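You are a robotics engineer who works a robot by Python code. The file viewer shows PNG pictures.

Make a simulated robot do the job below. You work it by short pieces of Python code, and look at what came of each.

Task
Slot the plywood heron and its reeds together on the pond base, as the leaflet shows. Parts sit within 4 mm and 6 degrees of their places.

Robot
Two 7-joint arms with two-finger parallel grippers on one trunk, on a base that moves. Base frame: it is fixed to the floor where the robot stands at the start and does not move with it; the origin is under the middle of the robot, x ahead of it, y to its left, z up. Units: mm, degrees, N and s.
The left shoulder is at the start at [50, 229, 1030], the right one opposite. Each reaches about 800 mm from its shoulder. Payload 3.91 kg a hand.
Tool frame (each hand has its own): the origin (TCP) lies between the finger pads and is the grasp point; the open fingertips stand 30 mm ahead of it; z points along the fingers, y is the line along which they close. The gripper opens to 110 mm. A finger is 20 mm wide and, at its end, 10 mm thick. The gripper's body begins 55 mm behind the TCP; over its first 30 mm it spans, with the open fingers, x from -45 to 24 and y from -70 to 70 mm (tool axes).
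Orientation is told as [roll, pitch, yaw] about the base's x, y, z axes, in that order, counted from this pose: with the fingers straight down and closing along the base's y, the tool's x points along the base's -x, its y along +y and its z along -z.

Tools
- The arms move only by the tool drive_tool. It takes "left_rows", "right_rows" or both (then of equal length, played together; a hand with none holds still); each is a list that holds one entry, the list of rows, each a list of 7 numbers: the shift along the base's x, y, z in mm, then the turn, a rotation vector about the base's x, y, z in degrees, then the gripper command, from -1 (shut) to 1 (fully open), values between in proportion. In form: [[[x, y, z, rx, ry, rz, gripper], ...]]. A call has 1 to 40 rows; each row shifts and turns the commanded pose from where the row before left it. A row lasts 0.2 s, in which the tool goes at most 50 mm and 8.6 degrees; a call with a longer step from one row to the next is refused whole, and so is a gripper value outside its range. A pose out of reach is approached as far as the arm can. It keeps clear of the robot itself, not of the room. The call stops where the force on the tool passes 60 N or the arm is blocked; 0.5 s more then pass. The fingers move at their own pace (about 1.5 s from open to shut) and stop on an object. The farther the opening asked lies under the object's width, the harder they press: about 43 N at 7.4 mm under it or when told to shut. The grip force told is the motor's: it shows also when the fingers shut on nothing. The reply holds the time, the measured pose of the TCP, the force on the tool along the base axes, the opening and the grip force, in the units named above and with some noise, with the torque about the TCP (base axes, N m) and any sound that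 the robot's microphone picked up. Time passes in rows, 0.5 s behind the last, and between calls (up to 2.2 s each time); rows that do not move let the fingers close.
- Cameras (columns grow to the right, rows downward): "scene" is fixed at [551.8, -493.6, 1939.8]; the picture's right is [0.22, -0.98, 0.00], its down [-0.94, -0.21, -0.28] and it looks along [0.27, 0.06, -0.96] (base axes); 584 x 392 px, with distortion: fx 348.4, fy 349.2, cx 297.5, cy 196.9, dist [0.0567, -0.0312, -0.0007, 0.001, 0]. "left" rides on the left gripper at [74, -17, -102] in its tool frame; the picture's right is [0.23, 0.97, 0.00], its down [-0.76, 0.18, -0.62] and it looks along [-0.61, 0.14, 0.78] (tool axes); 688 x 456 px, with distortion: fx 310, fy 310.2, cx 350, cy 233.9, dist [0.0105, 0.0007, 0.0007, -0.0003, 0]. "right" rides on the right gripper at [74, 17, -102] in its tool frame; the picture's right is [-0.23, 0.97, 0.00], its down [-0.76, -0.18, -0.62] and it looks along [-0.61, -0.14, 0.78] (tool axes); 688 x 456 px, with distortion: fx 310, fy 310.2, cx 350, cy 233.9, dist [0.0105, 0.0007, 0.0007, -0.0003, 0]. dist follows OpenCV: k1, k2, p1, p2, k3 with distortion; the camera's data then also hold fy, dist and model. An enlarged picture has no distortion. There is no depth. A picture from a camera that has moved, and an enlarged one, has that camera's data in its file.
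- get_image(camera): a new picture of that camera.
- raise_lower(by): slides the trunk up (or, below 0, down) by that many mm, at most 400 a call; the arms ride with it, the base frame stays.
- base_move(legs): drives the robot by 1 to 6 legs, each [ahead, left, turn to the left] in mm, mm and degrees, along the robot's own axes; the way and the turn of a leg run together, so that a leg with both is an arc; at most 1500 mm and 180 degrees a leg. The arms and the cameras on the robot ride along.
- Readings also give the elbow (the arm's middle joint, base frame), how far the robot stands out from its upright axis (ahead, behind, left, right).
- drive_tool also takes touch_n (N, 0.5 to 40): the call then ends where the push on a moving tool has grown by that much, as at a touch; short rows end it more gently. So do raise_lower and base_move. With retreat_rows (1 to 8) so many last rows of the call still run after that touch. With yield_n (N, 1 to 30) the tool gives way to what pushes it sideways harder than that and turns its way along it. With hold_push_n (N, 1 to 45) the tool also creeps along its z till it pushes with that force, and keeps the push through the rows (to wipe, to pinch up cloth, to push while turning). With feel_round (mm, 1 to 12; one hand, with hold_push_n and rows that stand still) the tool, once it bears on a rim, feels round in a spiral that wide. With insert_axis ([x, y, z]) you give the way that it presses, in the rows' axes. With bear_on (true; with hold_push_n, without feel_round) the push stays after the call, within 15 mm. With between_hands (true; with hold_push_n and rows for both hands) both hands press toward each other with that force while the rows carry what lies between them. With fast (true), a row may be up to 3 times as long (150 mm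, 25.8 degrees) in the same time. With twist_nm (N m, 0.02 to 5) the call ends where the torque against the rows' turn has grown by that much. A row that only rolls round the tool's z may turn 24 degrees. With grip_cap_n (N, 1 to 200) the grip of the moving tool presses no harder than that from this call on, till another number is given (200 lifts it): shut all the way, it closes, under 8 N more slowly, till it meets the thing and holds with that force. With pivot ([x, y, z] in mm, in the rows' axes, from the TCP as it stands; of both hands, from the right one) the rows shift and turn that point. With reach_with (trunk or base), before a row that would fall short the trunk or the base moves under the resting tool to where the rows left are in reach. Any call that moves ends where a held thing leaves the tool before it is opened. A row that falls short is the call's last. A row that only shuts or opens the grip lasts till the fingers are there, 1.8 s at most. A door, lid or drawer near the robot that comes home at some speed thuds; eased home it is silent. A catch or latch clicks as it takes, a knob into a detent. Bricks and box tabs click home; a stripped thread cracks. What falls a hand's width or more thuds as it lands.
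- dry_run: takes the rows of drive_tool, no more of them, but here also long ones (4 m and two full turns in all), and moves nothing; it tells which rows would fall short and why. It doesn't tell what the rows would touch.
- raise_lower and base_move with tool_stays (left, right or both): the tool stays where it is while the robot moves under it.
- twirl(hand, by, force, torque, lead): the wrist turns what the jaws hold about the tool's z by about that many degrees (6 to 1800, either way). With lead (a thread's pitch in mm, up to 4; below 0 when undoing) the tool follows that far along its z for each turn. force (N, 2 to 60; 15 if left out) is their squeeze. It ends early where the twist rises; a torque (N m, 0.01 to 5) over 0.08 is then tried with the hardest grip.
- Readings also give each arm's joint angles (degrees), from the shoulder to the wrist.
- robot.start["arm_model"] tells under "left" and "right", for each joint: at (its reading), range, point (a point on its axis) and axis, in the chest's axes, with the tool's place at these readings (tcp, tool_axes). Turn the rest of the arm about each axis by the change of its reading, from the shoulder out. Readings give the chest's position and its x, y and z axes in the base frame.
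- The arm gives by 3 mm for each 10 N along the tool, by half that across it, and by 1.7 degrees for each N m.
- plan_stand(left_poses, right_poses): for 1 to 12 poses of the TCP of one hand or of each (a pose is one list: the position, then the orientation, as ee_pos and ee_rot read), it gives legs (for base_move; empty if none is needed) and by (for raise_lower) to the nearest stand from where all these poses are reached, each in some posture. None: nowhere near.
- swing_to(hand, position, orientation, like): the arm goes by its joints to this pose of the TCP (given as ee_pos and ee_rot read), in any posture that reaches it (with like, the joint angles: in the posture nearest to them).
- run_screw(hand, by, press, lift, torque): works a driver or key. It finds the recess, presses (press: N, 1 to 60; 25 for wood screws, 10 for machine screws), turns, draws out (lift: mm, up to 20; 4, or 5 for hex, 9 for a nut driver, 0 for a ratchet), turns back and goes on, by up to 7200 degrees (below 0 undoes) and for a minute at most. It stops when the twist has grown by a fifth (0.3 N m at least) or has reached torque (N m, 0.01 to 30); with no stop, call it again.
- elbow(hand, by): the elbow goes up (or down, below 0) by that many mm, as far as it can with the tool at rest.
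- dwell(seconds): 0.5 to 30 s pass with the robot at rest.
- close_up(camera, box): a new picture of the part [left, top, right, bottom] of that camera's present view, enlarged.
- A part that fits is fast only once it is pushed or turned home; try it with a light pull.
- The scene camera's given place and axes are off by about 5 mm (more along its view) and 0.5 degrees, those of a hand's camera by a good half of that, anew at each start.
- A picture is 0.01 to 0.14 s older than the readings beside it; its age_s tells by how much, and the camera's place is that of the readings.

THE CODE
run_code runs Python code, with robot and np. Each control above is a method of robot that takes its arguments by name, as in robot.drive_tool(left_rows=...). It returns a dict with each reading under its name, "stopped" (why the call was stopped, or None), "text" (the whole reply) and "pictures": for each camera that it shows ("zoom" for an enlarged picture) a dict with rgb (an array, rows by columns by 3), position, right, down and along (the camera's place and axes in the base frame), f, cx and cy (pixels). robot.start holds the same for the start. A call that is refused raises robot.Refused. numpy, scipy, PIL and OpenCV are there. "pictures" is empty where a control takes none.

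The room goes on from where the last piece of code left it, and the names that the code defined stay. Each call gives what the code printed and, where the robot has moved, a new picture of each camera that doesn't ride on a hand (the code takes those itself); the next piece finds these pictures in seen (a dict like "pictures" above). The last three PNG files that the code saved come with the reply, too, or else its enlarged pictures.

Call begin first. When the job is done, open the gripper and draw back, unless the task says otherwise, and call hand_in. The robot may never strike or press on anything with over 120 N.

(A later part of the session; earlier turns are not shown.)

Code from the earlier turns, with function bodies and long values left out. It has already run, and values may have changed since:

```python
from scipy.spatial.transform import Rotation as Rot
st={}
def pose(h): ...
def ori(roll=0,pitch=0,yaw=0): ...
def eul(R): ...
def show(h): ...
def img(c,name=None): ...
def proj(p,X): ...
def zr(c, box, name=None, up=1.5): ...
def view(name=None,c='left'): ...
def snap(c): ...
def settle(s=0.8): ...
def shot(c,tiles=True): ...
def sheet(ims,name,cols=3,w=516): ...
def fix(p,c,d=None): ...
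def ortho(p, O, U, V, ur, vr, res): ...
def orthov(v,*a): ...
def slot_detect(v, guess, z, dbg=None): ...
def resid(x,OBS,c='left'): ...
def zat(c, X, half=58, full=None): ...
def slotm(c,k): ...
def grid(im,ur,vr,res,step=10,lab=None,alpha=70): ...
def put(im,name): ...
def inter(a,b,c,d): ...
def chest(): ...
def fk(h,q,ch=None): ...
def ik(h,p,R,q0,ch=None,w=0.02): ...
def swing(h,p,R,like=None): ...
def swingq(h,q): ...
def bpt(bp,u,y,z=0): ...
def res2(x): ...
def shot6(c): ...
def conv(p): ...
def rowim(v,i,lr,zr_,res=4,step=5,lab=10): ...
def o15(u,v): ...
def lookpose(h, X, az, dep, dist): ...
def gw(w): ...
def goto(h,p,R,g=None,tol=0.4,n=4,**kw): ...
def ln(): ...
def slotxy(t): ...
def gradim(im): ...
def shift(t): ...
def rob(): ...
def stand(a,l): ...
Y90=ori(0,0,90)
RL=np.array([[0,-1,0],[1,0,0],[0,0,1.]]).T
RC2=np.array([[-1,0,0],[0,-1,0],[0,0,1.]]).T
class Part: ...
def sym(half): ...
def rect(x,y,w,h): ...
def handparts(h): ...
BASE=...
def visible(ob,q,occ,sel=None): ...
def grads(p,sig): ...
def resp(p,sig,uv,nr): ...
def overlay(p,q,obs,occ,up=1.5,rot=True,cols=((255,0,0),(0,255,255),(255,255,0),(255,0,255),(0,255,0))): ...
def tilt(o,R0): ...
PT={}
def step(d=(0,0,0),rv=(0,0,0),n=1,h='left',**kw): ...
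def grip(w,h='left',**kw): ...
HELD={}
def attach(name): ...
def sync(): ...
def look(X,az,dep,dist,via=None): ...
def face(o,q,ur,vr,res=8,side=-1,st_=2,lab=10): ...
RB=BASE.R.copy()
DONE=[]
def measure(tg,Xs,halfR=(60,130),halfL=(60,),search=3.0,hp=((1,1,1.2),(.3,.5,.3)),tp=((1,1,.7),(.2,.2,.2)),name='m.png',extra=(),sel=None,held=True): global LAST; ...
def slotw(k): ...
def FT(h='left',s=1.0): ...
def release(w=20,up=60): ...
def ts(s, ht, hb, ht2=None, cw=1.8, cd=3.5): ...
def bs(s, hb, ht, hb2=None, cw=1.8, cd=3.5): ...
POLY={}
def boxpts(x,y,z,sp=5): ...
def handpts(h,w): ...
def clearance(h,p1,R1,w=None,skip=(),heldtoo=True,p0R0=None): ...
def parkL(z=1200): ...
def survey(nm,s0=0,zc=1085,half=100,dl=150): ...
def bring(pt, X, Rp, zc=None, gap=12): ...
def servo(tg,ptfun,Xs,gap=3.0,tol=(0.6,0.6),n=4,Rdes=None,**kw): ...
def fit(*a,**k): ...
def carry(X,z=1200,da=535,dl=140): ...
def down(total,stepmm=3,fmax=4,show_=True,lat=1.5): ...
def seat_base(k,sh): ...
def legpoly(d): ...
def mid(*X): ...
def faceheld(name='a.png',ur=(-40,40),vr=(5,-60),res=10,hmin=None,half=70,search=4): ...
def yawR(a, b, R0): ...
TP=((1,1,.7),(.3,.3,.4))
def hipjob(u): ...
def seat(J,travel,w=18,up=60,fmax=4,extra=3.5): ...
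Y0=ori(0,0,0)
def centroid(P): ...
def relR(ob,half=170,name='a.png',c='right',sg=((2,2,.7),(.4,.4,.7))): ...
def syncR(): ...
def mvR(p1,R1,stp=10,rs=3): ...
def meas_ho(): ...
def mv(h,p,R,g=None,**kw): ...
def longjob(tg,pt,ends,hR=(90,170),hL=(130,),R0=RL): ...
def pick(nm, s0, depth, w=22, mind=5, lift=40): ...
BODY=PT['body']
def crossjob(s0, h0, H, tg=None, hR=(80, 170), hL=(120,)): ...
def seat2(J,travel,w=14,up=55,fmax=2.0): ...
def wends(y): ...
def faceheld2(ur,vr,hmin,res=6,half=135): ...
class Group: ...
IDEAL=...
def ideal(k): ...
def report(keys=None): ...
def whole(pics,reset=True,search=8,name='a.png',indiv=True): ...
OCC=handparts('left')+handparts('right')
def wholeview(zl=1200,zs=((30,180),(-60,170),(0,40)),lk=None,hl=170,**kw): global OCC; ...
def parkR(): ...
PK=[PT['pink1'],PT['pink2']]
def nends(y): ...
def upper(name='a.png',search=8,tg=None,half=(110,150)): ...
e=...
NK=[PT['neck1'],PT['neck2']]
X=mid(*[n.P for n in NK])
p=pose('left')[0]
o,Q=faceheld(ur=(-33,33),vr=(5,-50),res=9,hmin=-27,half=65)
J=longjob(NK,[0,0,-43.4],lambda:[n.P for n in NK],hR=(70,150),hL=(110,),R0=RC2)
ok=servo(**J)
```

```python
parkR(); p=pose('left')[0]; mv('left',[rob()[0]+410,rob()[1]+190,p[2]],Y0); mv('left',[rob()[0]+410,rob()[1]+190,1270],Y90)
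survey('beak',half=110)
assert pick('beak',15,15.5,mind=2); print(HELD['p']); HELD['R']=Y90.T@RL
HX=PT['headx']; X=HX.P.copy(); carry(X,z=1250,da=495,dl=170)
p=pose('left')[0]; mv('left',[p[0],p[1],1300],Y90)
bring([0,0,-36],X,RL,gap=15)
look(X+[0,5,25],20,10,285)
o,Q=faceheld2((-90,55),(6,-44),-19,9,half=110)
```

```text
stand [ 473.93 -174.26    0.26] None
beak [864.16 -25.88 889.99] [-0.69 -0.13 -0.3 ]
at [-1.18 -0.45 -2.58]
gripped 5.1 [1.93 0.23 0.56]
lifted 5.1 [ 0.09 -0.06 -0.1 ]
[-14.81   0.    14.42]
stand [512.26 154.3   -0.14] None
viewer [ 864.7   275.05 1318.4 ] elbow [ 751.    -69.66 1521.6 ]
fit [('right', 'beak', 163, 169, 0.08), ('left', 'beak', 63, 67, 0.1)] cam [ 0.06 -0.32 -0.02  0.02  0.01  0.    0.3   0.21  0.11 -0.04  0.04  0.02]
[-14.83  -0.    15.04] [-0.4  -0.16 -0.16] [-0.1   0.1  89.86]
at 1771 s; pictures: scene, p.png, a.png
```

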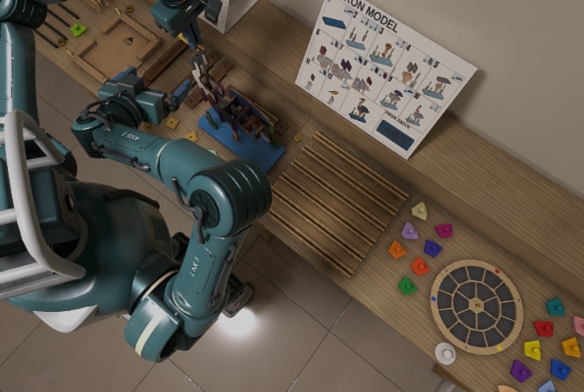

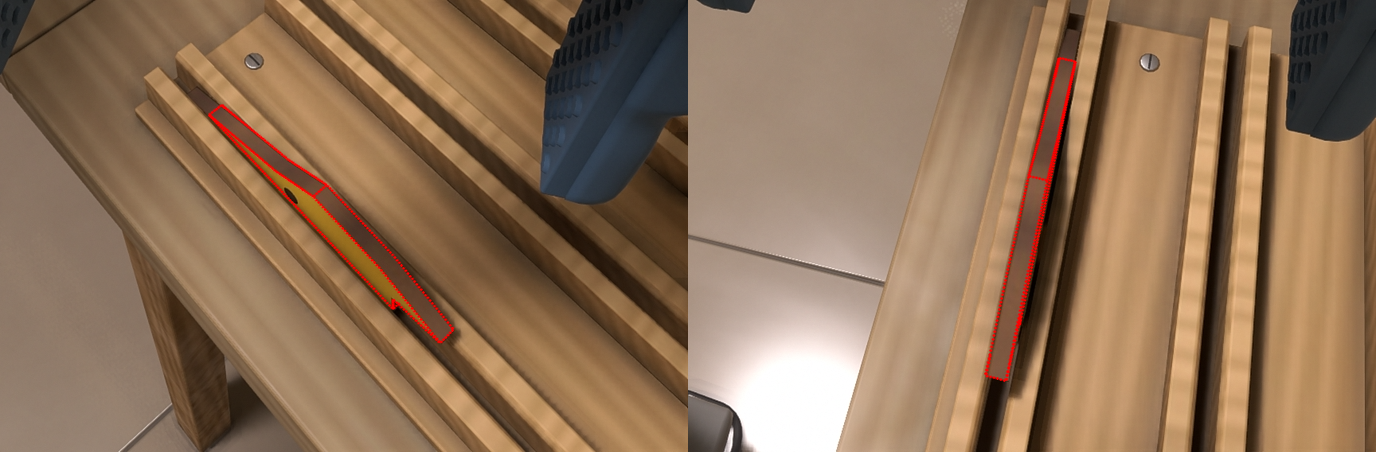

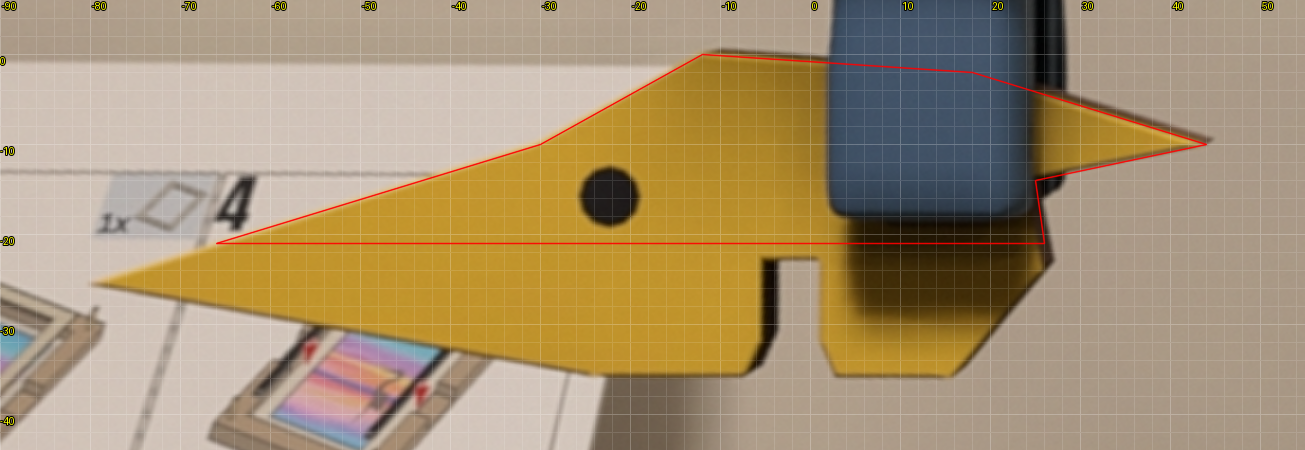

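```python
POLY['beak']=[(x+2.2,y) for x,y in [(-80,-25.5),(-30,-9.9),(-12,0),(18,-2),(44,-10),(24.5,-14),(26,-24),(16,-35.7)]]+bs(0,-35.7,-22.7)+[(-22,-35.7)]
o.P=o.w([-2.2,0,0]); o.shape(POLY['beak']); attach('beak'); IDEAL['beak']=(-70,0,365.2,RL)
J=dict(tg=[HX]+NK,ptfun=lambda o:(o.w([0,0,-35.7]),HX.P),Xs=[X+[0,0,8],X+[0,15,0]],Rdes=lambda:RL,halfR=(70,140),halfL=(130,),tp=TP)
bring([0,0,-35.7],X,RL,gap=6); look(X+[0,5,10],25,16,280)
print(servo(**J))
```

```text
viewer [ 882.34  265.41 1317.4 ] elbow [ 768.4  -100.49 1507.9 ]
off [-0.42  0.11  5.27] turn needed [-0.1  -0.53 -0.03]
off [-0.6   0.2   2.65] turn needed [-0.05  0.07 -0.18]
True
at 1776 s; pictures: scene, m.png
```

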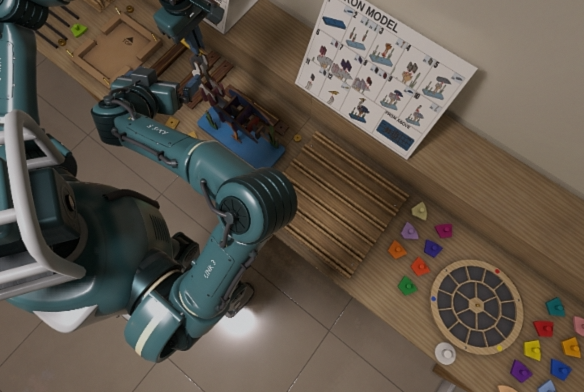

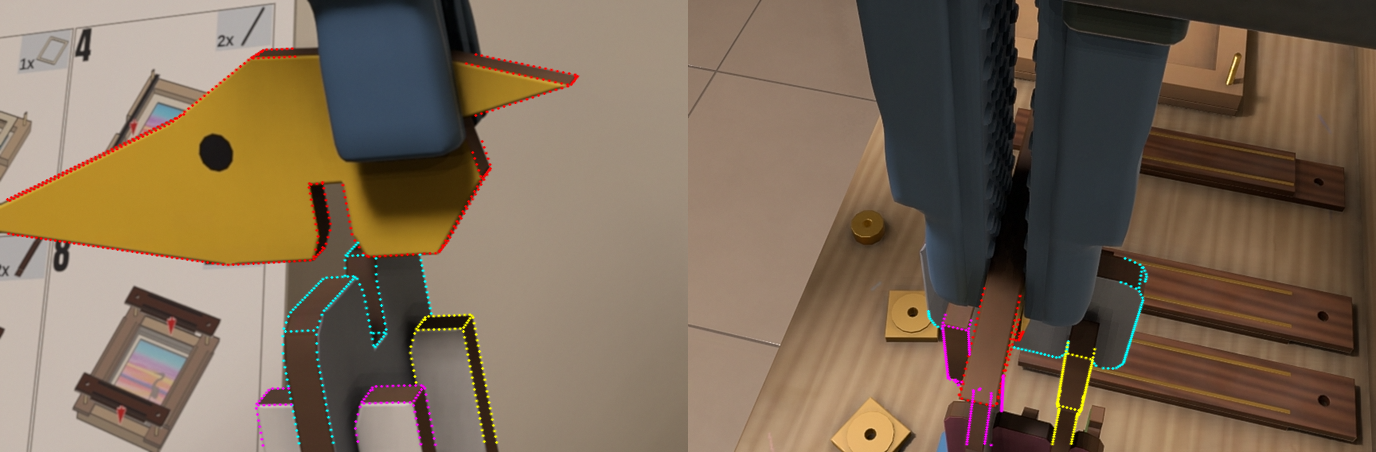

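```python
print(seat2(J,26,w=30,up=50)); report(['beak','headx','neck1','neck2']); show('left')
```

```text
4:1.9(-0.1,-0.0,-0.3) 8:8.9(-0.0,0.1,0.1) 12:11.6(0.2,0.3,-0.1) 16:14.9(-0.0,-0.3,-0.1) 20:18.7(-0.1,0.3,-0.2) 24:22.5(0.4,0.0,0.0) 26:25.3(-0.2,-0.3,-0.1)
seat [-0.17  0.35  2.26] [0.1  0.18 0.1 ] body [  0.36  -0.75 198.65] [ 0.15  0.52 -0.64]
2:0.5(-0.1,-0.1,0.3)
seat [-0.14  0.33  1.23] [ 0.05  0.17 -0.01] body [  0.36  -0.75 198.65] [ 0.15  0.52 -0.64]
after [ 0.22 -0.16  1.83] [-0.23  0.26 -1.11] body [  0.36  -0.75 198.65] [ 0.15  0.52 -0.64]
False
beak     centre off [2.6 1.1 0.9] turn [-0.3  0.3 -1.1] worst point 3.9
headx    centre off [ 2.1  0.4 -0.8] turn [-2.1 -0.4 -0.8] worst point 2.7
neck1    centre off [ 2.1  0.1 -1.3] turn [-0.   0.1 -0.5] worst point 2.7
neck2    centre off [ 1.8  0.4 -1.5] turn [0.1 0.1 0.2] worst point 2.4
left pos [1010.03  310.11 1303.4 ] rot [-0.4  -0.2  89.86] F [-0.15 -0.62  0.1 ] w 30.3 gf 0.0 q [122.4, 29.3, -99.9, 77.7, -64.2, 102.0, -41.2] stop None
at 1795 s; pictures: scene, m.png
```

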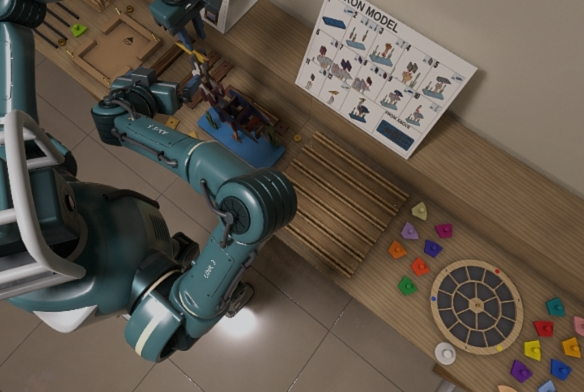

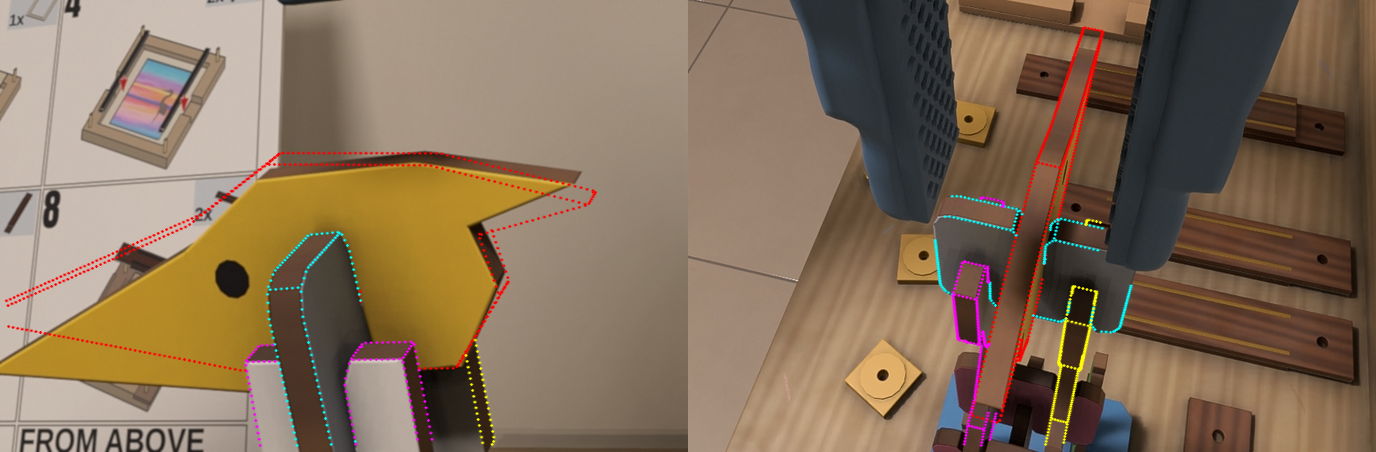

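```python
BK=PT['beak']
def headfit(ang=None,name='m.png',search=3):
    if ang is not None:
        piv=HX.w([0,0,-13]); BK.R=Rot.from_euler('x',ang,degrees=True).as_matrix()@RL; BK.P=piv+BK.R@[0,0,22.7]
    measure([BK,HX]+NK,[X+[0,15,0],X+[0,15,-30]],halfR=(90,160),halfL=(130,),held=False,tp=((1,1,1),(2,.7,.7)),search=search,name=name)
    print('slot ends apart',BK.w([0,0,-22.7])-HX.w([0,0,-13]),'headx on necks',mid(HX.w([14,0,-29.4]),HX.w([-14,0,-29.4]))-mid(*[n.w([0,0,-14]) for n in NK]))
    report(['beak','headx','neck1','neck2'])
headfit(-6); headfit()
put(np.hstack([overlay(p,q,[],[],1) for (p,c),q in list(zip(*LAST))[:2]]),'a.png')
```

```text
slot ends apart [0.04 0.47 0.45] headx on necks [ 0.11 -0.13  0.35]
beak     centre off [ 2.4  1.5 -2.2] turn [-6.4  0.3 -0.6] worst point 9.6
headx    centre off [ 2.2  0.2 -0.9] turn [-2.6 -0.3 -0.8] worst point 2.9
neck1    centre off [ 2.2 -0.2 -1. ] turn [ 0.   0.1 -0.6] worst point 2.8
neck2    centre off [ 2.1  0.2 -1.4] turn [ 0.1 -0.1  0.1] worst point 2.8
slot ends apart [0.02 0.46 0.48] headx on necks [ 0.1  -0.12  0.27]
beak     centre off [ 2.5  1.5 -2.1] turn [-6.4  0.3 -0.6] worst point 9.6
headx    centre off [ 2.4  0.2 -0.8] turn [-2.6 -0.3 -0.8] worst point 2.9
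neck1    centre off [ 2.3 -0.2 -0.8] turn [-0.   0.1 -0.7] worst point 2.8
neck2    centre off [ 2.3  0.2 -1.3] turn [ 0.1 -0.2  0.1] worst point 2.9
at 1796 s; pictures: scene, m.png, a.png
```

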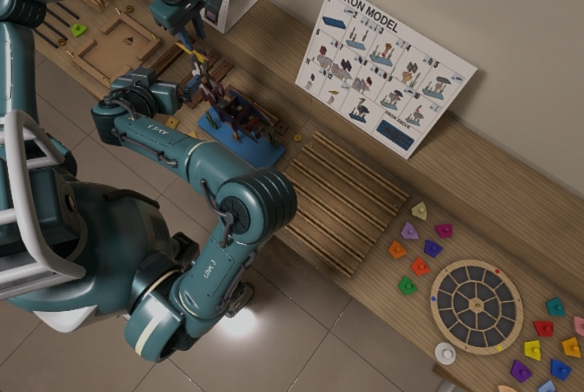

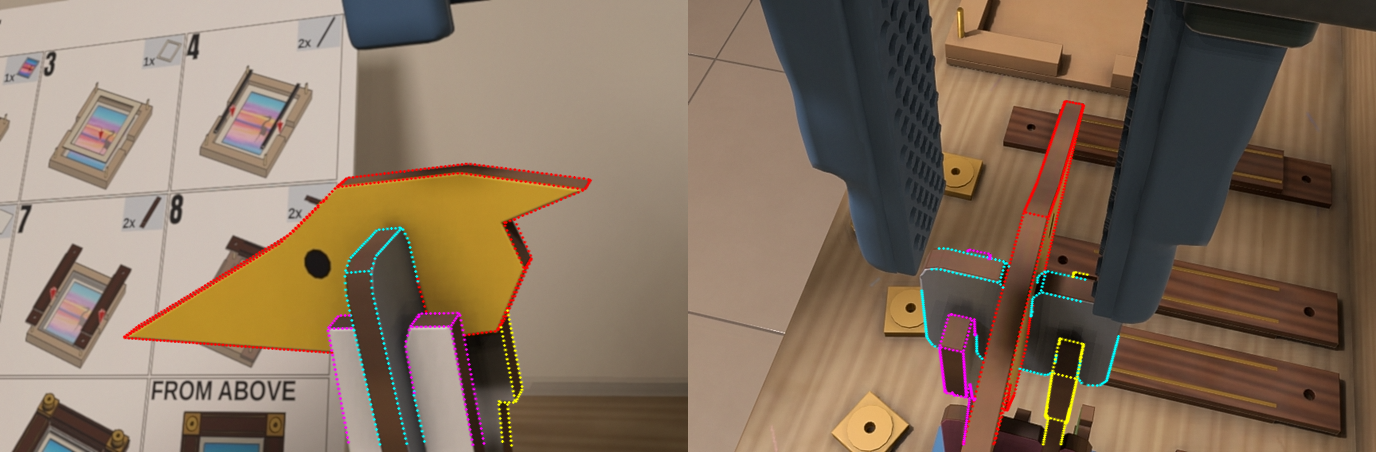

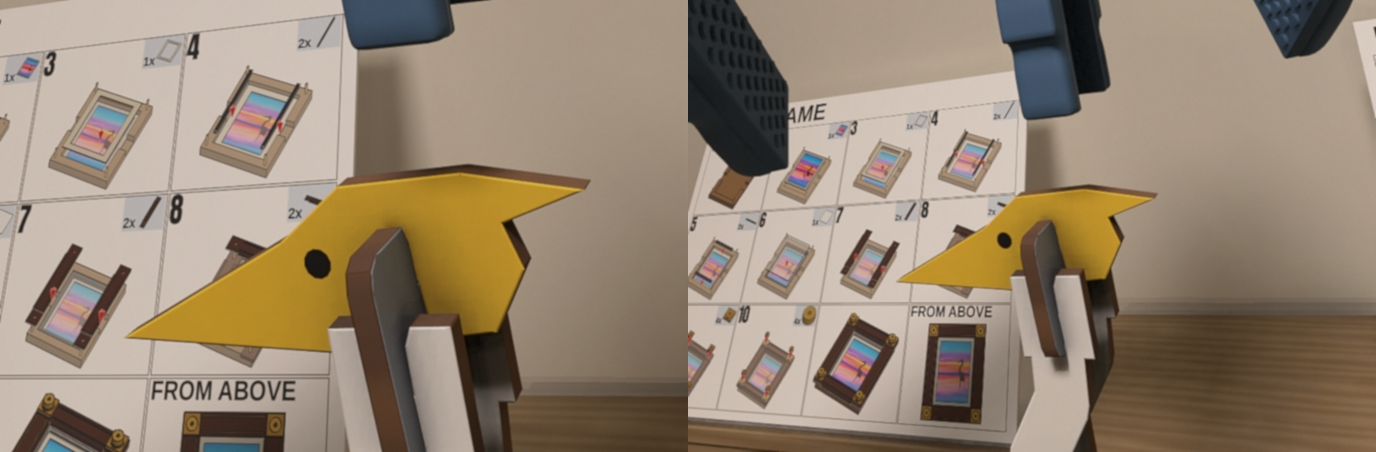

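```python
print(centroid(POLY['beak']),centroid(POLY['headx']))
def fullview(name='a.png',reset=False,search=3,views=((48,12,420),)):
    global OCC
    pics=[]
    for az,dep,dist in views:
        look(BASE.P+[0,20,190],az,dep,dist)
        f=img('right'); pics+=[(zat('right',BASE.P+[0,l_,z_],hf,f),'right') for l_,z_,hf in ((80,320,95),(50,220,90),(-60,190,90),(10,110,90),(0,20,130))]
    OCC=handparts('left')+handparts('right')
    f=img('left'); pics+=[(zat('left',BASE.P+[0,20,150],130,f),'left'),(zat('left',BASE.P+[0,70,330],130,f),'left')]
    if reset:
        for o in DONE:
            if o.name not in('beak','headx'): o.P,o.R=ideal(o.name)
    g=Group('top',[o for o in DONE if not o.name.startswith(('reed','leg'))],BASE.P+[0,0,190]); occ=DONE+[BASE]+OCC
    low=Group('low',[BASE]+[o for o in DONE if o.name.startswith(('reed','leg'))],BASE.P)
    fit(pics,[g,low],occ,[((2,2,1),(.7,.7,1)),((1.5,1.5,.7),(.1,.1,.3))],search=search)
    Q=fit(pics,DONE+[BASE],occ,[((.6,.6,.4),(.6,.6,.6))]*len(DONE)+[((.5,.5,.4),(.05,.05,.1))],search=0); report(); print(BASE.P,tilt(BASE,RB))
    k=[0,1,2,4,len(pics)-2,len(pics)-1]
    sheet([overlay(pics[i][0],Q[i],DONE+[BASE],occ,1) for i in k],name,3,520)
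grip(110); mv('left',[1000,290,1320],Y90); mv('right',[860,150,1300],ori(0,-55,45))
fullview(reset=True)
```

```text
(np.float64(-10.36823249979836), np.float64(-19.106274735574452), np.float64(-2397.02)) (np.float64(-0.0), np.float64(-20.88192111685328), np.float64(-1857.6000000000004))
Traceback (most recent call last):
  File "code122", line 7, in fullview
    look(BASE.P+[0,20,190],az,dep,dist)
    ~~~~^^^^^^^^^^^^^^^^^^^^^^^^^^^^^^^
  File "code45", line 3, in look
    p,R=lookpose('right',X,az,dep,dist); mv('right',p,R); settle(0.6); print('viewer',pose('right')[0],'elbow',T(st['right_elbow']))
                                         ~~^^^^^^^^^^^^^
  File "code89", line 4, in mv
    r=_mv(h,p,R,g,**kw)
  File "code53", line 52, in mv
    if 'every row' not in d: raise RuntimeError(d)
                             ^^^^^^^^^^^^^^^^^^^^^
RuntimeError: right hand would fall short: row 1, 2, 3 (row 1: joint 4 at its end (1 is at the shoulder); short by 19.0 mm and 1.0 degrees; the last pose is in reach with the trunk moved by -200.0 mm; with reach_with the robot looks for a place from which the rows are in reach)
at 1801 s; pictures: scene
```

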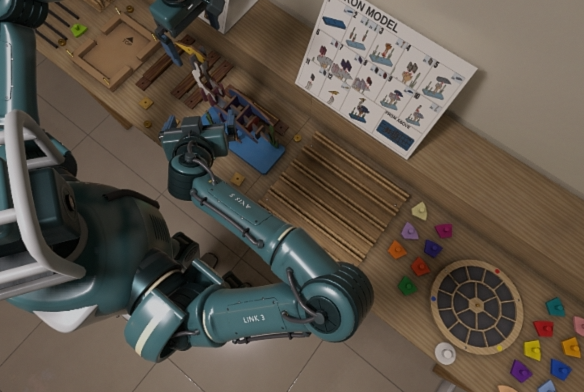

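```python
fullview(reset=True,views=((70,14,420),))
```

```text
viewer [ 919.71    8.9  1172.5 ] elbow [ 673.1  -364.62 1295.8 ]
reedA    centre off [-0.1 -0.2  0.9] turn [-0.2 -0.   0.2] worst point 1.0
reedC    centre off [ 0.1 -0.5  0.4] turn [-0.1 -0.  -0.1] worst point 0.7
reedB    centre off [ 0.1 -0.1  0.7] turn [ 0.2 -0.1  0. ] worst point 0.8
leg1     centre off [1.1 1.7 0.4] turn [ 1.2 -0.8 -0.2] worst point 4.0
leg2     centre off [ 0.1 -0.1  0.9] turn [-0.  -0.  -0.3] worst point 0.9
hip1     centre off [0.4 0.3 0.6] turn [ 0.2  0.4 -0.2] worst point 1.0
hip2     centre off [-1.2  1.4 -0.3] turn [ 2.3 -0.1 -0.4] worst point 2.9
body     centre off [-0.4  0.7  0.7] turn [-0.2  0.  -0.3] worst point 1.7
pink1    centre off [0.1 0.7 1. ] turn [ 0.1  0.3 -2. ] worst point 2.2
pink2    centre off [0.4 0.6 0.3] turn [ 0.3 -0.1 -0.8] worst point 1.2
purple1  centre off [0.2 0.3 0.3] turn [0.1 0.1 0.3] worst point 0.7
purple2  centre off [-1.3 -0.1  0.6] turn [ 0.7 -0.6 -2.1] worst point 2.8
red      centre off [-0.9  1.   0.6] turn [ 0.7 -0.4 -0.5] worst point 1.7
black    centre off [-1.3  0.5  0.8] turn [-0.1  0.1 -0.2] worst point 1.6
wing1    centre off [-0.6  0.3  0.4] turn [-0.1 -0.1 -0.2] worst point 1.1
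wing2    centre off [-0.5 -0.1  0.7] turn [ 0.2 -0.1 -0.5] worst point 1.2
neck1    centre off [ 0.4 -1.5  0.5] turn [-0.6  0.1 -1.1] worst point 2.5
neck2    centre off [ 0.6 -0.2  0.4] turn [-0.1  0.1  0.1] worst point 0.9
headx    centre off [ 2.9  1.4 -0.5] turn [-1.9 -1.3 -1.2] worst point 3.8
beak     centre off [ 4.2  3.9 -1.1] turn [-6.1  0.7 -3. ] worst point 10.9
[1007.69  256.96  874.09] [ 0.01  0.01 -0.02]
at 1803 s; pictures: scene, a.png
```

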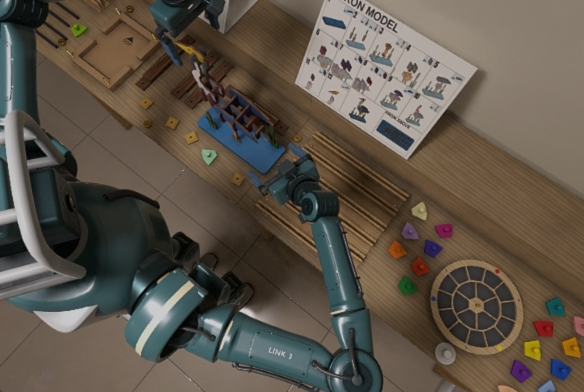

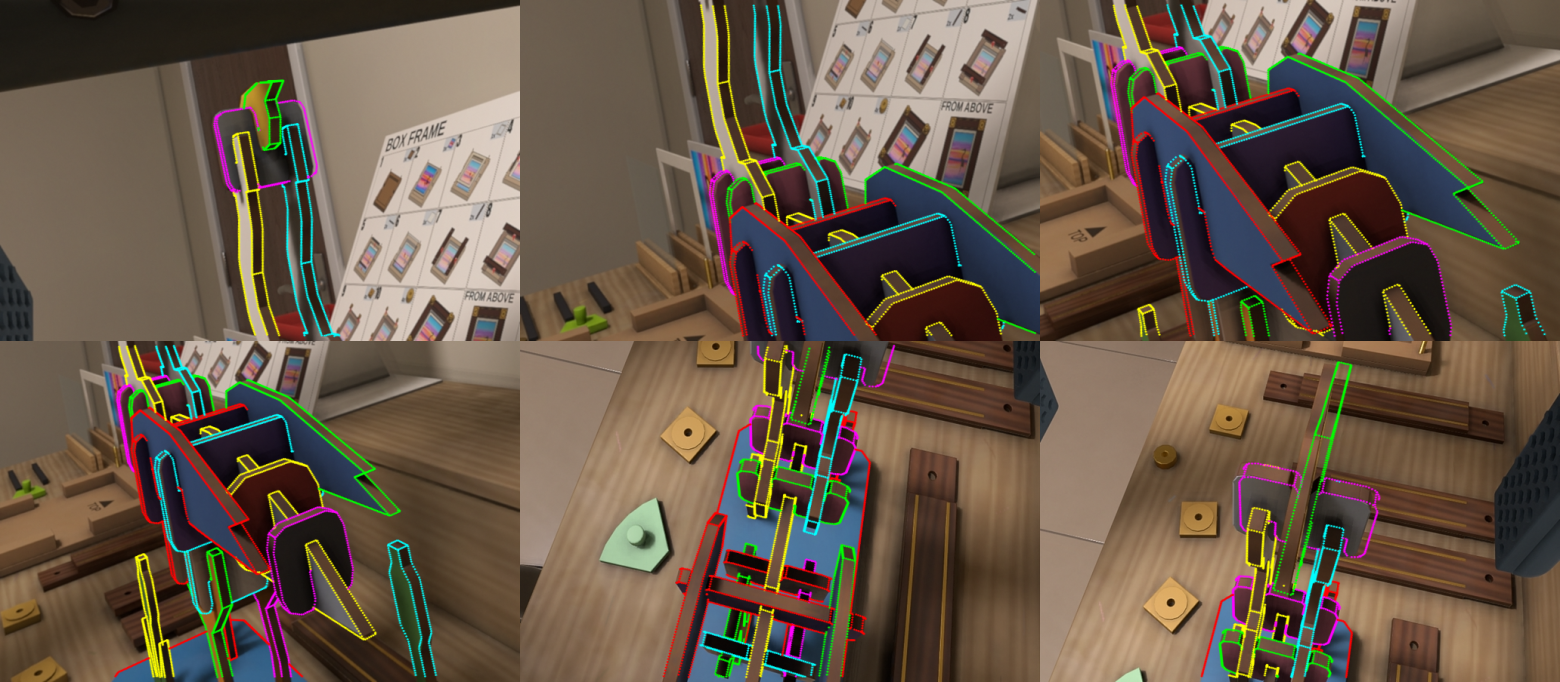

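```python
for o in DONE: o.P,o.R=ideal(o.name)
HX.R=Rot.from_euler('x',-2.6,degrees=True).as_matrix()@RC2; HX.P+=[0,0.8,0]
mv('right',[880,120,1290],ori(0,-50,55)); look(X+[0,5,0],22,14,310)
mv('left',[1025,328,1320],Y90); mv('left',[1025,328,1320],Y0,g=gw(18))
headfit(-6.4,search=4); headfit()
g=HX.w([-18,0,-12])+[0,0,31.5]; print(g,clearance('left',g,Y0,18,skip=('headx',)))
```

```text
viewer [ 848.14  261.35 1310.4 ] elbow [ 740.02  -83.95 1527.4 ]
slot ends apart [0.17 0.38 0.46] headx on necks [ 0.03 -0.15  0.29]
beak     centre off [ 0.6  1.6 -1.6] turn [-6.4  0.3 -0.5] worst point 8.6
headx    centre off [ 0.3  0.4 -0.3] turn [-2.8 -0.1 -0.6] worst point 1.7
neck1    centre off [ 0.4 -0.2 -0.4] turn [-0.2 -0.1 -0.7] worst point 1.1
neck2    centre off [ 0.3  0.4 -0.8] turn [ 0.1 -0.1  0.1] worst point 1.0
slot ends apart [0.13 0.38 0.5 ] headx on necks [ 0.06 -0.14  0.26]
beak     centre off [ 0.8  1.9 -1.8] turn [-6.4  0.4 -0.6] worst point 8.8
headx    centre off [ 0.5  0.6 -0.5] turn [-2.8 -0.1 -0.6] worst point 2.1
neck1    centre off [ 0.7  0.1 -0.6] turn [-0.1 -0.1 -0.9] worst point 1.3
neck2    centre off [ 0.5  0.6 -0.9] turn [ 0.1 -0.1  0.1] worst point 1.4
[1026.3   327.82 1248.61] (4.0, 'neck1')
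at 1812 s; pictures: scene, m.png
```

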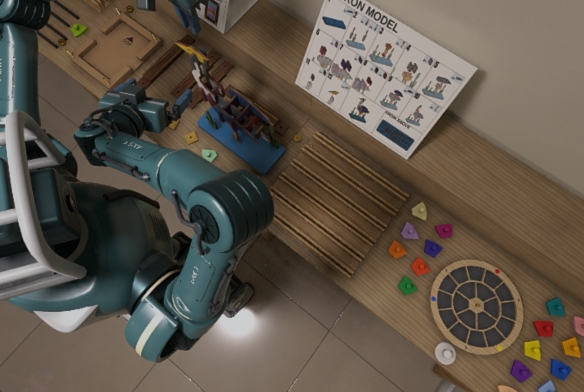

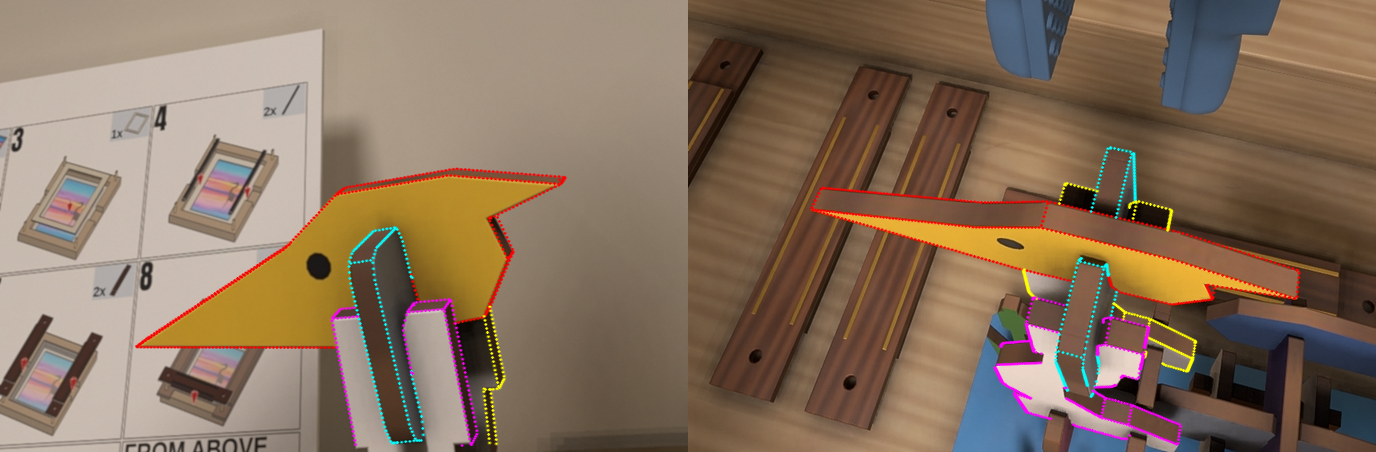

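```python
def relL():
    settle(0.6); t=zat('left',HX.w([0,0,-12]),130); obs=[BK,HX]+NK; oc=DONE+handparts('left')
    g_=Group('h',obs,HX.P); Q=fit([(t,'left')],[g_],oc,[((1.2,1.2,.5),(.1,.1,.1))],search=3,campri=(.01,.01))
    put(overlay(t,Q[0],obs,oc,1),'a.png')
    d=HX.w([-18.5,0,-11.5])+[0,0,31.5]-pose('left')[0]; print('to go',d,eul(pose('left')[1])); return d
mv('left',g+[0,0,28],Y0,mind=8,step=12); d=relL()
step(d+[0,0,16],n=4); d=relL()
step(d,n=8,touch_n=2); d=relL(); print(FT()[0])
```

```text
to go [ -1.81  -0.27 -28.3 ] [ 0.3   0.   -0.04]
to go [  1.03  -1.14 -15.41] [ 0.3   0.1  -0.04]
to go [-0.96  3.19 -0.21] [ 0.3   0.1  -0.04]
[-0.03  0.05  0.04]
at 1819 s; pictures: scene, a.png
```

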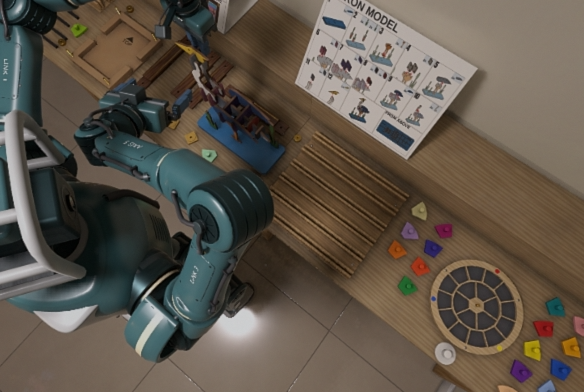

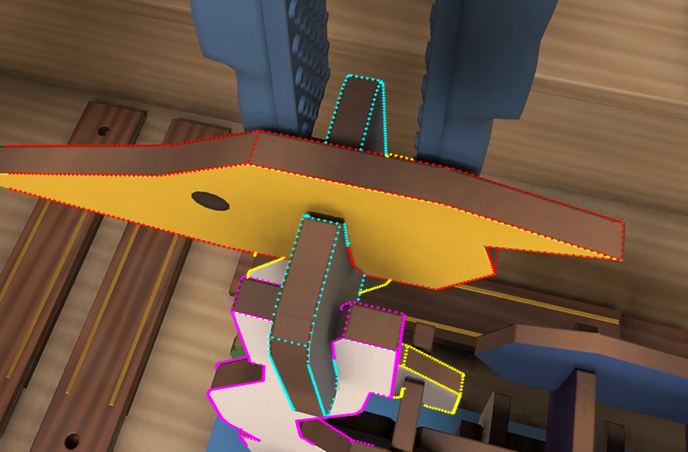

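```python
for i in range(5):
    if abs(d[1])<0.6: break
    step((0,d[1]*0.7,0),n=2); d=relL()
if abs(d[1])<0.9:
    grip(11); d=relL(); grip(None); print(st['left_grip_width'],FT()[0])
    HX.R=RC2.copy(); headfit(-3.8); print('l of head piece at slot floor minus necks',[HX.w([y,0,-29.4])[1]-n.w([0,0,-14])[1] for y,n in zip((-14,14),NK)])
```

```text
to go [-0.67 -1.24  0.11] [ 0.3   0.1  -0.04]
to go [-0.6  -1.12  0.04] [ 0.3   0.1  -0.04]
to go [-0.97  0.4  -1.3 ] [ 0.3   0.1  -0.04]
to go [-0.97  0.38 -1.26] [ 0.3   0.1  -0.04]
4.6 [-0.05  0.06 -0.08]
slot ends apart [0.1  0.43 0.64] headx on necks [ 0.21 -0.21 -0.03]
beak     centre off [ 0.4  0.9 -0.8] turn [-3.1  0.4  0.2] worst point 4.3
headx    centre off [ 0.3  0.3 -0.6] turn [ 0.3 -0.1 -0. ] worst point 0.8
neck1    centre off [ 0.3  0.6 -0.3] turn [ 0.1 -0.2 -0.8] worst point 1.2
neck2    centre off [ 0.4  1.  -0.8] turn [ 0.4 -0.3  0.3] worst point 2.1
l of head piece at slot floor minus necks [np.float64(-0.23488715314698538), np.float64(-0.18619271155080241)]
at 1827 s; pictures: scene, a.png, m.png
```

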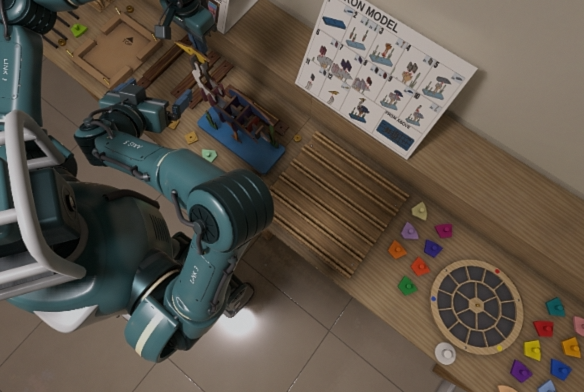

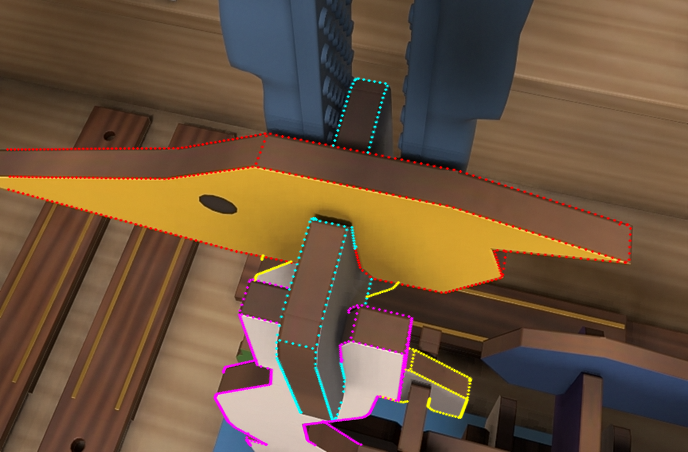

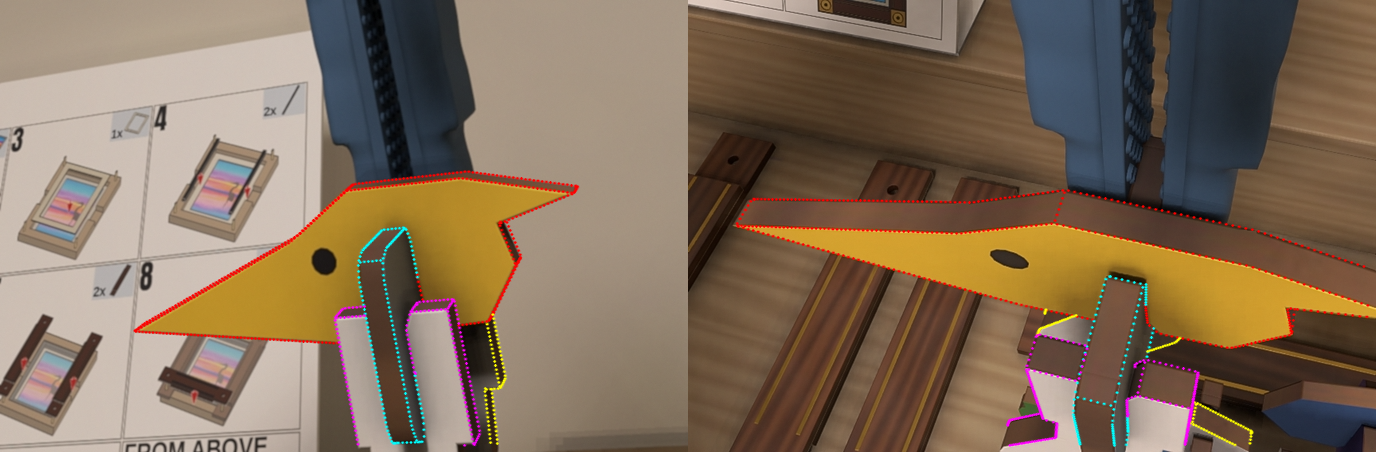

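```python
_report=report
def hf2(name='m.png'):
    measure([BK,HX]+NK,[X+[0,10,-5],X+[0,15,-50]],halfR=(75,160),halfL=(110,),held=False,tp=((1,1,1),(1.2,.7,.7)),search=3,name=name)
    gap=[HX.w([y,0,-29.4])-n.w([0,0,-14]) for y,n in zip((-14,14),NK)]
    print('gap l',np.round([g[1] for g in gap],2),'z',np.round([g[2] for g in gap],2),'a',np.round([g[0] for g in gap],2),'neck top l',np.round([n.P[1]-BASE.P[1]-70 for n in NK],2),'pitch beak, piece, necks',np.round([tilt(BK,RL)[0],tilt(HX,RC2)[0]]+[tilt(n,RL)[0] for n in NK],1))
    return gap
hf2(); step((0,0,1.3),n=2); hf2(); step((0,1.3,0),n=2); print(FT()[0]); hf2()
```

```text
gap l [-0.22 -0.16] z [-0.18  0.28] a [0.22 0.29] neck top l [0.32 0.21] pitch beak, piece, necks [-3.1  0.4  0.   0.4]
gap l [-0.22 -0.16] z [-0.21  0.26] a [0.26 0.3 ] neck top l [0.25 0.14] pitch beak, piece, necks [-3.1  0.4 -0.   0.4]
[ 0.1   0.08 -0.09]
gap l [0.13 0.3 ] z [1.   1.44] a [0.11 0.01] neck top l [1.2  1.03] pitch beak, piece, necks [-3.2  0.2 -0.6 -0.2]
at 1831 s; pictures: scene, m.png
```

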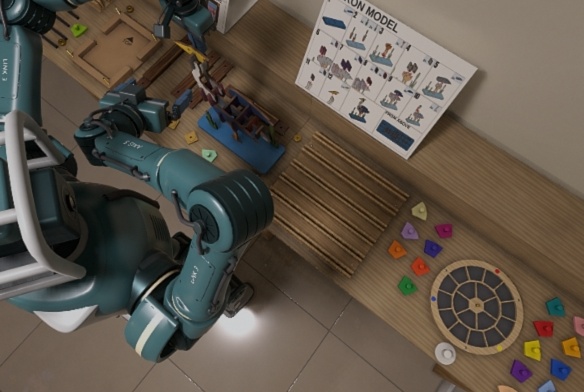

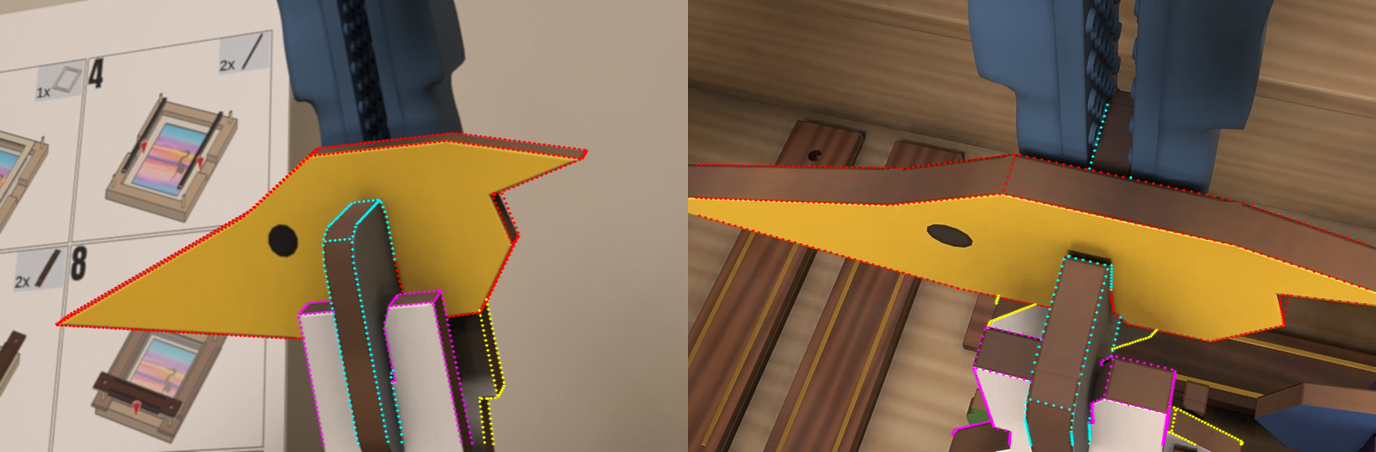

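```python
step((0,0,-1.5),n=2); print(FT()[0]); gp_=hf2()
if np.mean([g[2] for g in gp_])>0.5:
    step((0,0,-0.8),n=1); print(FT()[0]); gp_=hf2()
if np.mean([g[2] for g in gp_])<0.5 and np.mean([g[1] for g in gp_])>0.1:
    grip(14); settle(1); hf2(); settle(5); hf2()
```

```text
[ 0.02 -0.1  -0.26]
gap l [0.12 0.28] z [-0.1   0.42] a [0.09 0.12] neck top l [1.59 1.47] pitch beak, piece, necks [-3.2  0.3 -0.5 -0.2]
gap l [-0.17 -0.13] z [-0.03  0.43] a [0.05 0.1 ] neck top l [0.83 0.95] pitch beak, piece, necks [-6.4 -2.8 -0.   0.1]
gap l [-0.2  -0.19] z [0.04 0.59] a [-0.09 -0.03] neck top l [0.84 0.99] pitch beak, piece, necks [-6.4 -2.9 -0.   0.1]
at 1841 s; pictures: scene, m.png
```

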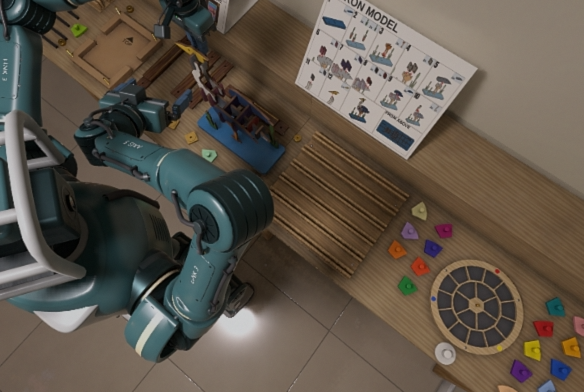

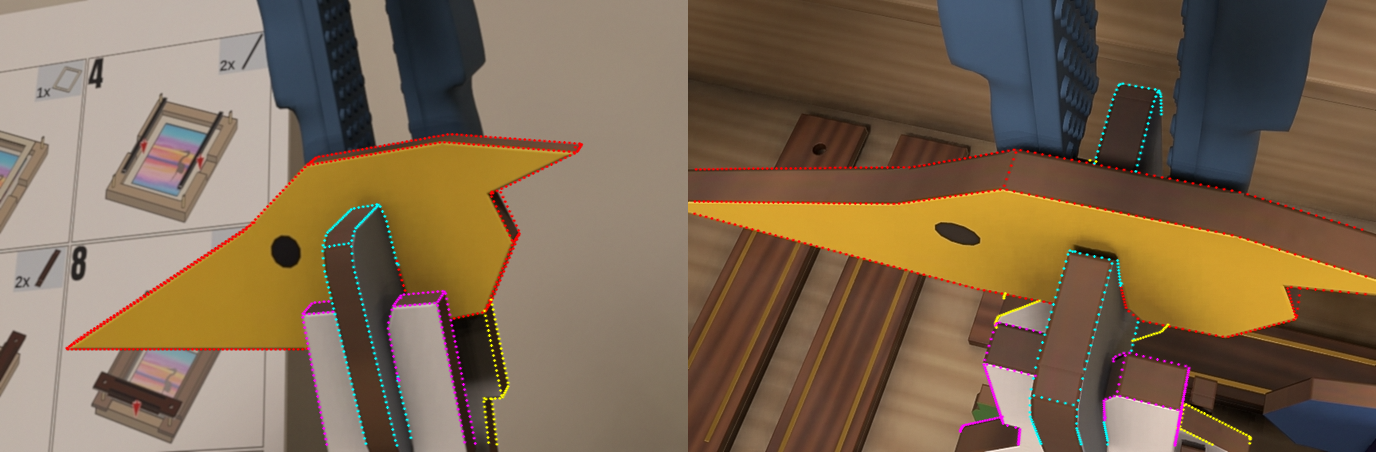

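```python
step((0,0,32),n=8,touch_n=2)
c0=BK.w([39,0,-7.9]); tp_=c0+[0,-15.5,31.5]; print(c0,tp_)
p=pose('left')[0]; mv('left',[tp_[0],tp_[1],p[2]],Y0,mind=6,step=10); settle(0.5)
step((0,0,tp_[2]+5-pose('left')[0][2]),n=5,touch_n=2)
def hf3(name='m.png'):
    gp=hf2(name); return tilt(BK,RL)[0]
hf3(); print(pose('left')[0]-tp_)
```

```text
[1008.64  291.84 1235.51] [1008.64  276.34 1267.01]
gap l [-0.29 -0.18] z [0.02 0.49] a [-0.09 -0.  ] neck top l [0.66 0.73] pitch beak, piece, necks [-6.4 -2.9 -0.1  0.2]
[ 0.95 -1.65  5.59]
at 1847 s; pictures: scene, m.png
```

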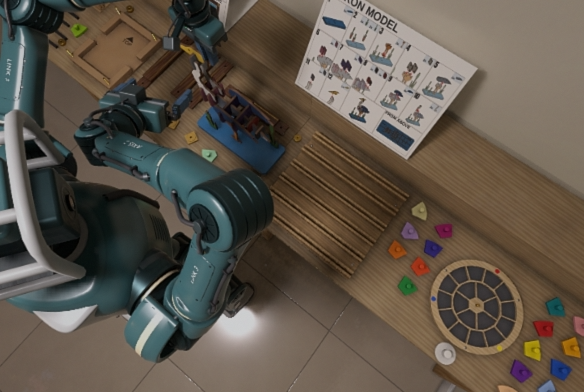

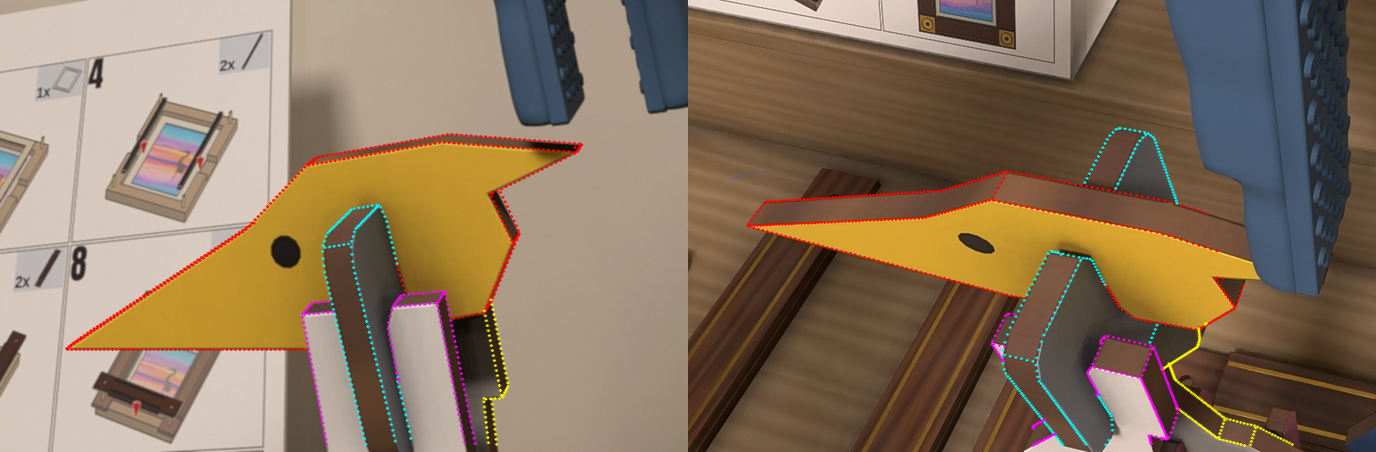

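```python
def scan():
    settle(0.6); t=zat('right',X+[0,10,-5],75); q=fix(t,'right'); best=(-1,)
    piv0=mid(*[n.w([0,0,-14]) for n in NK]); oc=[BK,HX]+NK+handparts('left'); R0_=BK.R.copy()
    for ang in np.arange(-8,9.1,1.0):
        HX.R=Rot.from_euler('x',np.clip(ang*0.45,-2.9,2.9),degrees=True).as_matrix()@RC2; HX.P=piv0+HX.R@[0,0,29.6]
        BK.R=Rot.from_euler('x',ang,degrees=True).as_matrix()@RL; BK.P=HX.w([0,0,-12.6])+BK.R@[0,0,22.7]
        idx,uv,nr=visible(BK,q,oc); g=np.arange(-16,17,1.5); S=np.stack(np.meshgrid(g,g),-1).reshape(-1,2)
        r_=np.tanh(resp(t,1.5,uv[None]+S[:,None],nr)/5).mean(1)
        if r_.max()>best[0]: best=(r_.max(),ang,HX.P.copy(),HX.R.copy(),BK.P.copy(),BK.R.copy())
    HX.P,HX.R,BK.P,BK.R=best[2:]
    return hf3()
step((0,0,-4.5),n=5,touch_n=2); a_=scan()
for i in range(7):
    if a_>4.3: break
    dz=1.6 if a_<1.5 else 1.0
    r=step((0,-0.42*dz,-dz),n=3,touch_n=2); F=FT(s=0.6)[0]; a_=scan(); print('  F',F,pose('left')[0]-tp_)
    if r['stopped'] or F[2]>0.8: break
```

```text
gap l [-0.34 -0.18] z [0.1  0.51] a [-0.2   0.01] neck top l [0.61 0.6 ] pitch beak, piece, necks [-6.5 -2.9 -0.1  0.2]
gap l [-0.24 -0.2 ] z [-0.01  0.45] a [-0.03 -0.02] neck top l [0.88 1.01] pitch beak, piece, necks [-5.6 -2.7 -0.   0.2]
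  F [-0.13 -0.08  0.06] [ 1.32  0.4  -0.21]
gap l [-0.24 -0.15] z [0.05 0.49] a [ 0.01 -0.  ] neck top l [0.92 1.1 ] pitch beak, piece, necks [-3.2 -2.5  0.   0.2]
  F [ 0.02 -0.27  0.24] [ 1.39 -2.11 -1.21]
gap l [-0.28 -0.12] z [-0.13  0.31] a [-0.18 -0.02] neck top l [1.77 1.92] pitch beak, piece, necks [-0.1 -0.5 -0.5 -0.4]
  F [ 0.   -0.24 -0.02] [ 0.59 -1.82 -2.61]
gap l [-0.11 -0.06] z [-0.14  0.32] a [ 0.08 -0.05] neck top l [2.11 2.35] pitch beak, piece, necks [ 1.6 -0.6 -0.7 -0.6]
  F [-0.01  0.09  0.09] [-0.38 -1.17 -4.31]
gap l [-0.16  0.01] z [-0.11  0.32] a [ 0.07 -0.03] neck top l [2.35 2.44] pitch beak, piece, necks [ 2.9 -0.1 -0.7 -0.4]
  F [-0.15  0.14  0.18] [ 0.57 -2.71 -5.81]
gap l [0.16 0.26] z [-0.01  0.42] a [ 0.1  -0.05] neck top l [2.85 3.01] pitch beak, piece, necks [ 4.7  1.7 -0.6 -0.5]
  F [-0.08  0.11  0.37] [-0.35 -3.58 -7.11]
at 1866 s; pictures: scene, m.png
```

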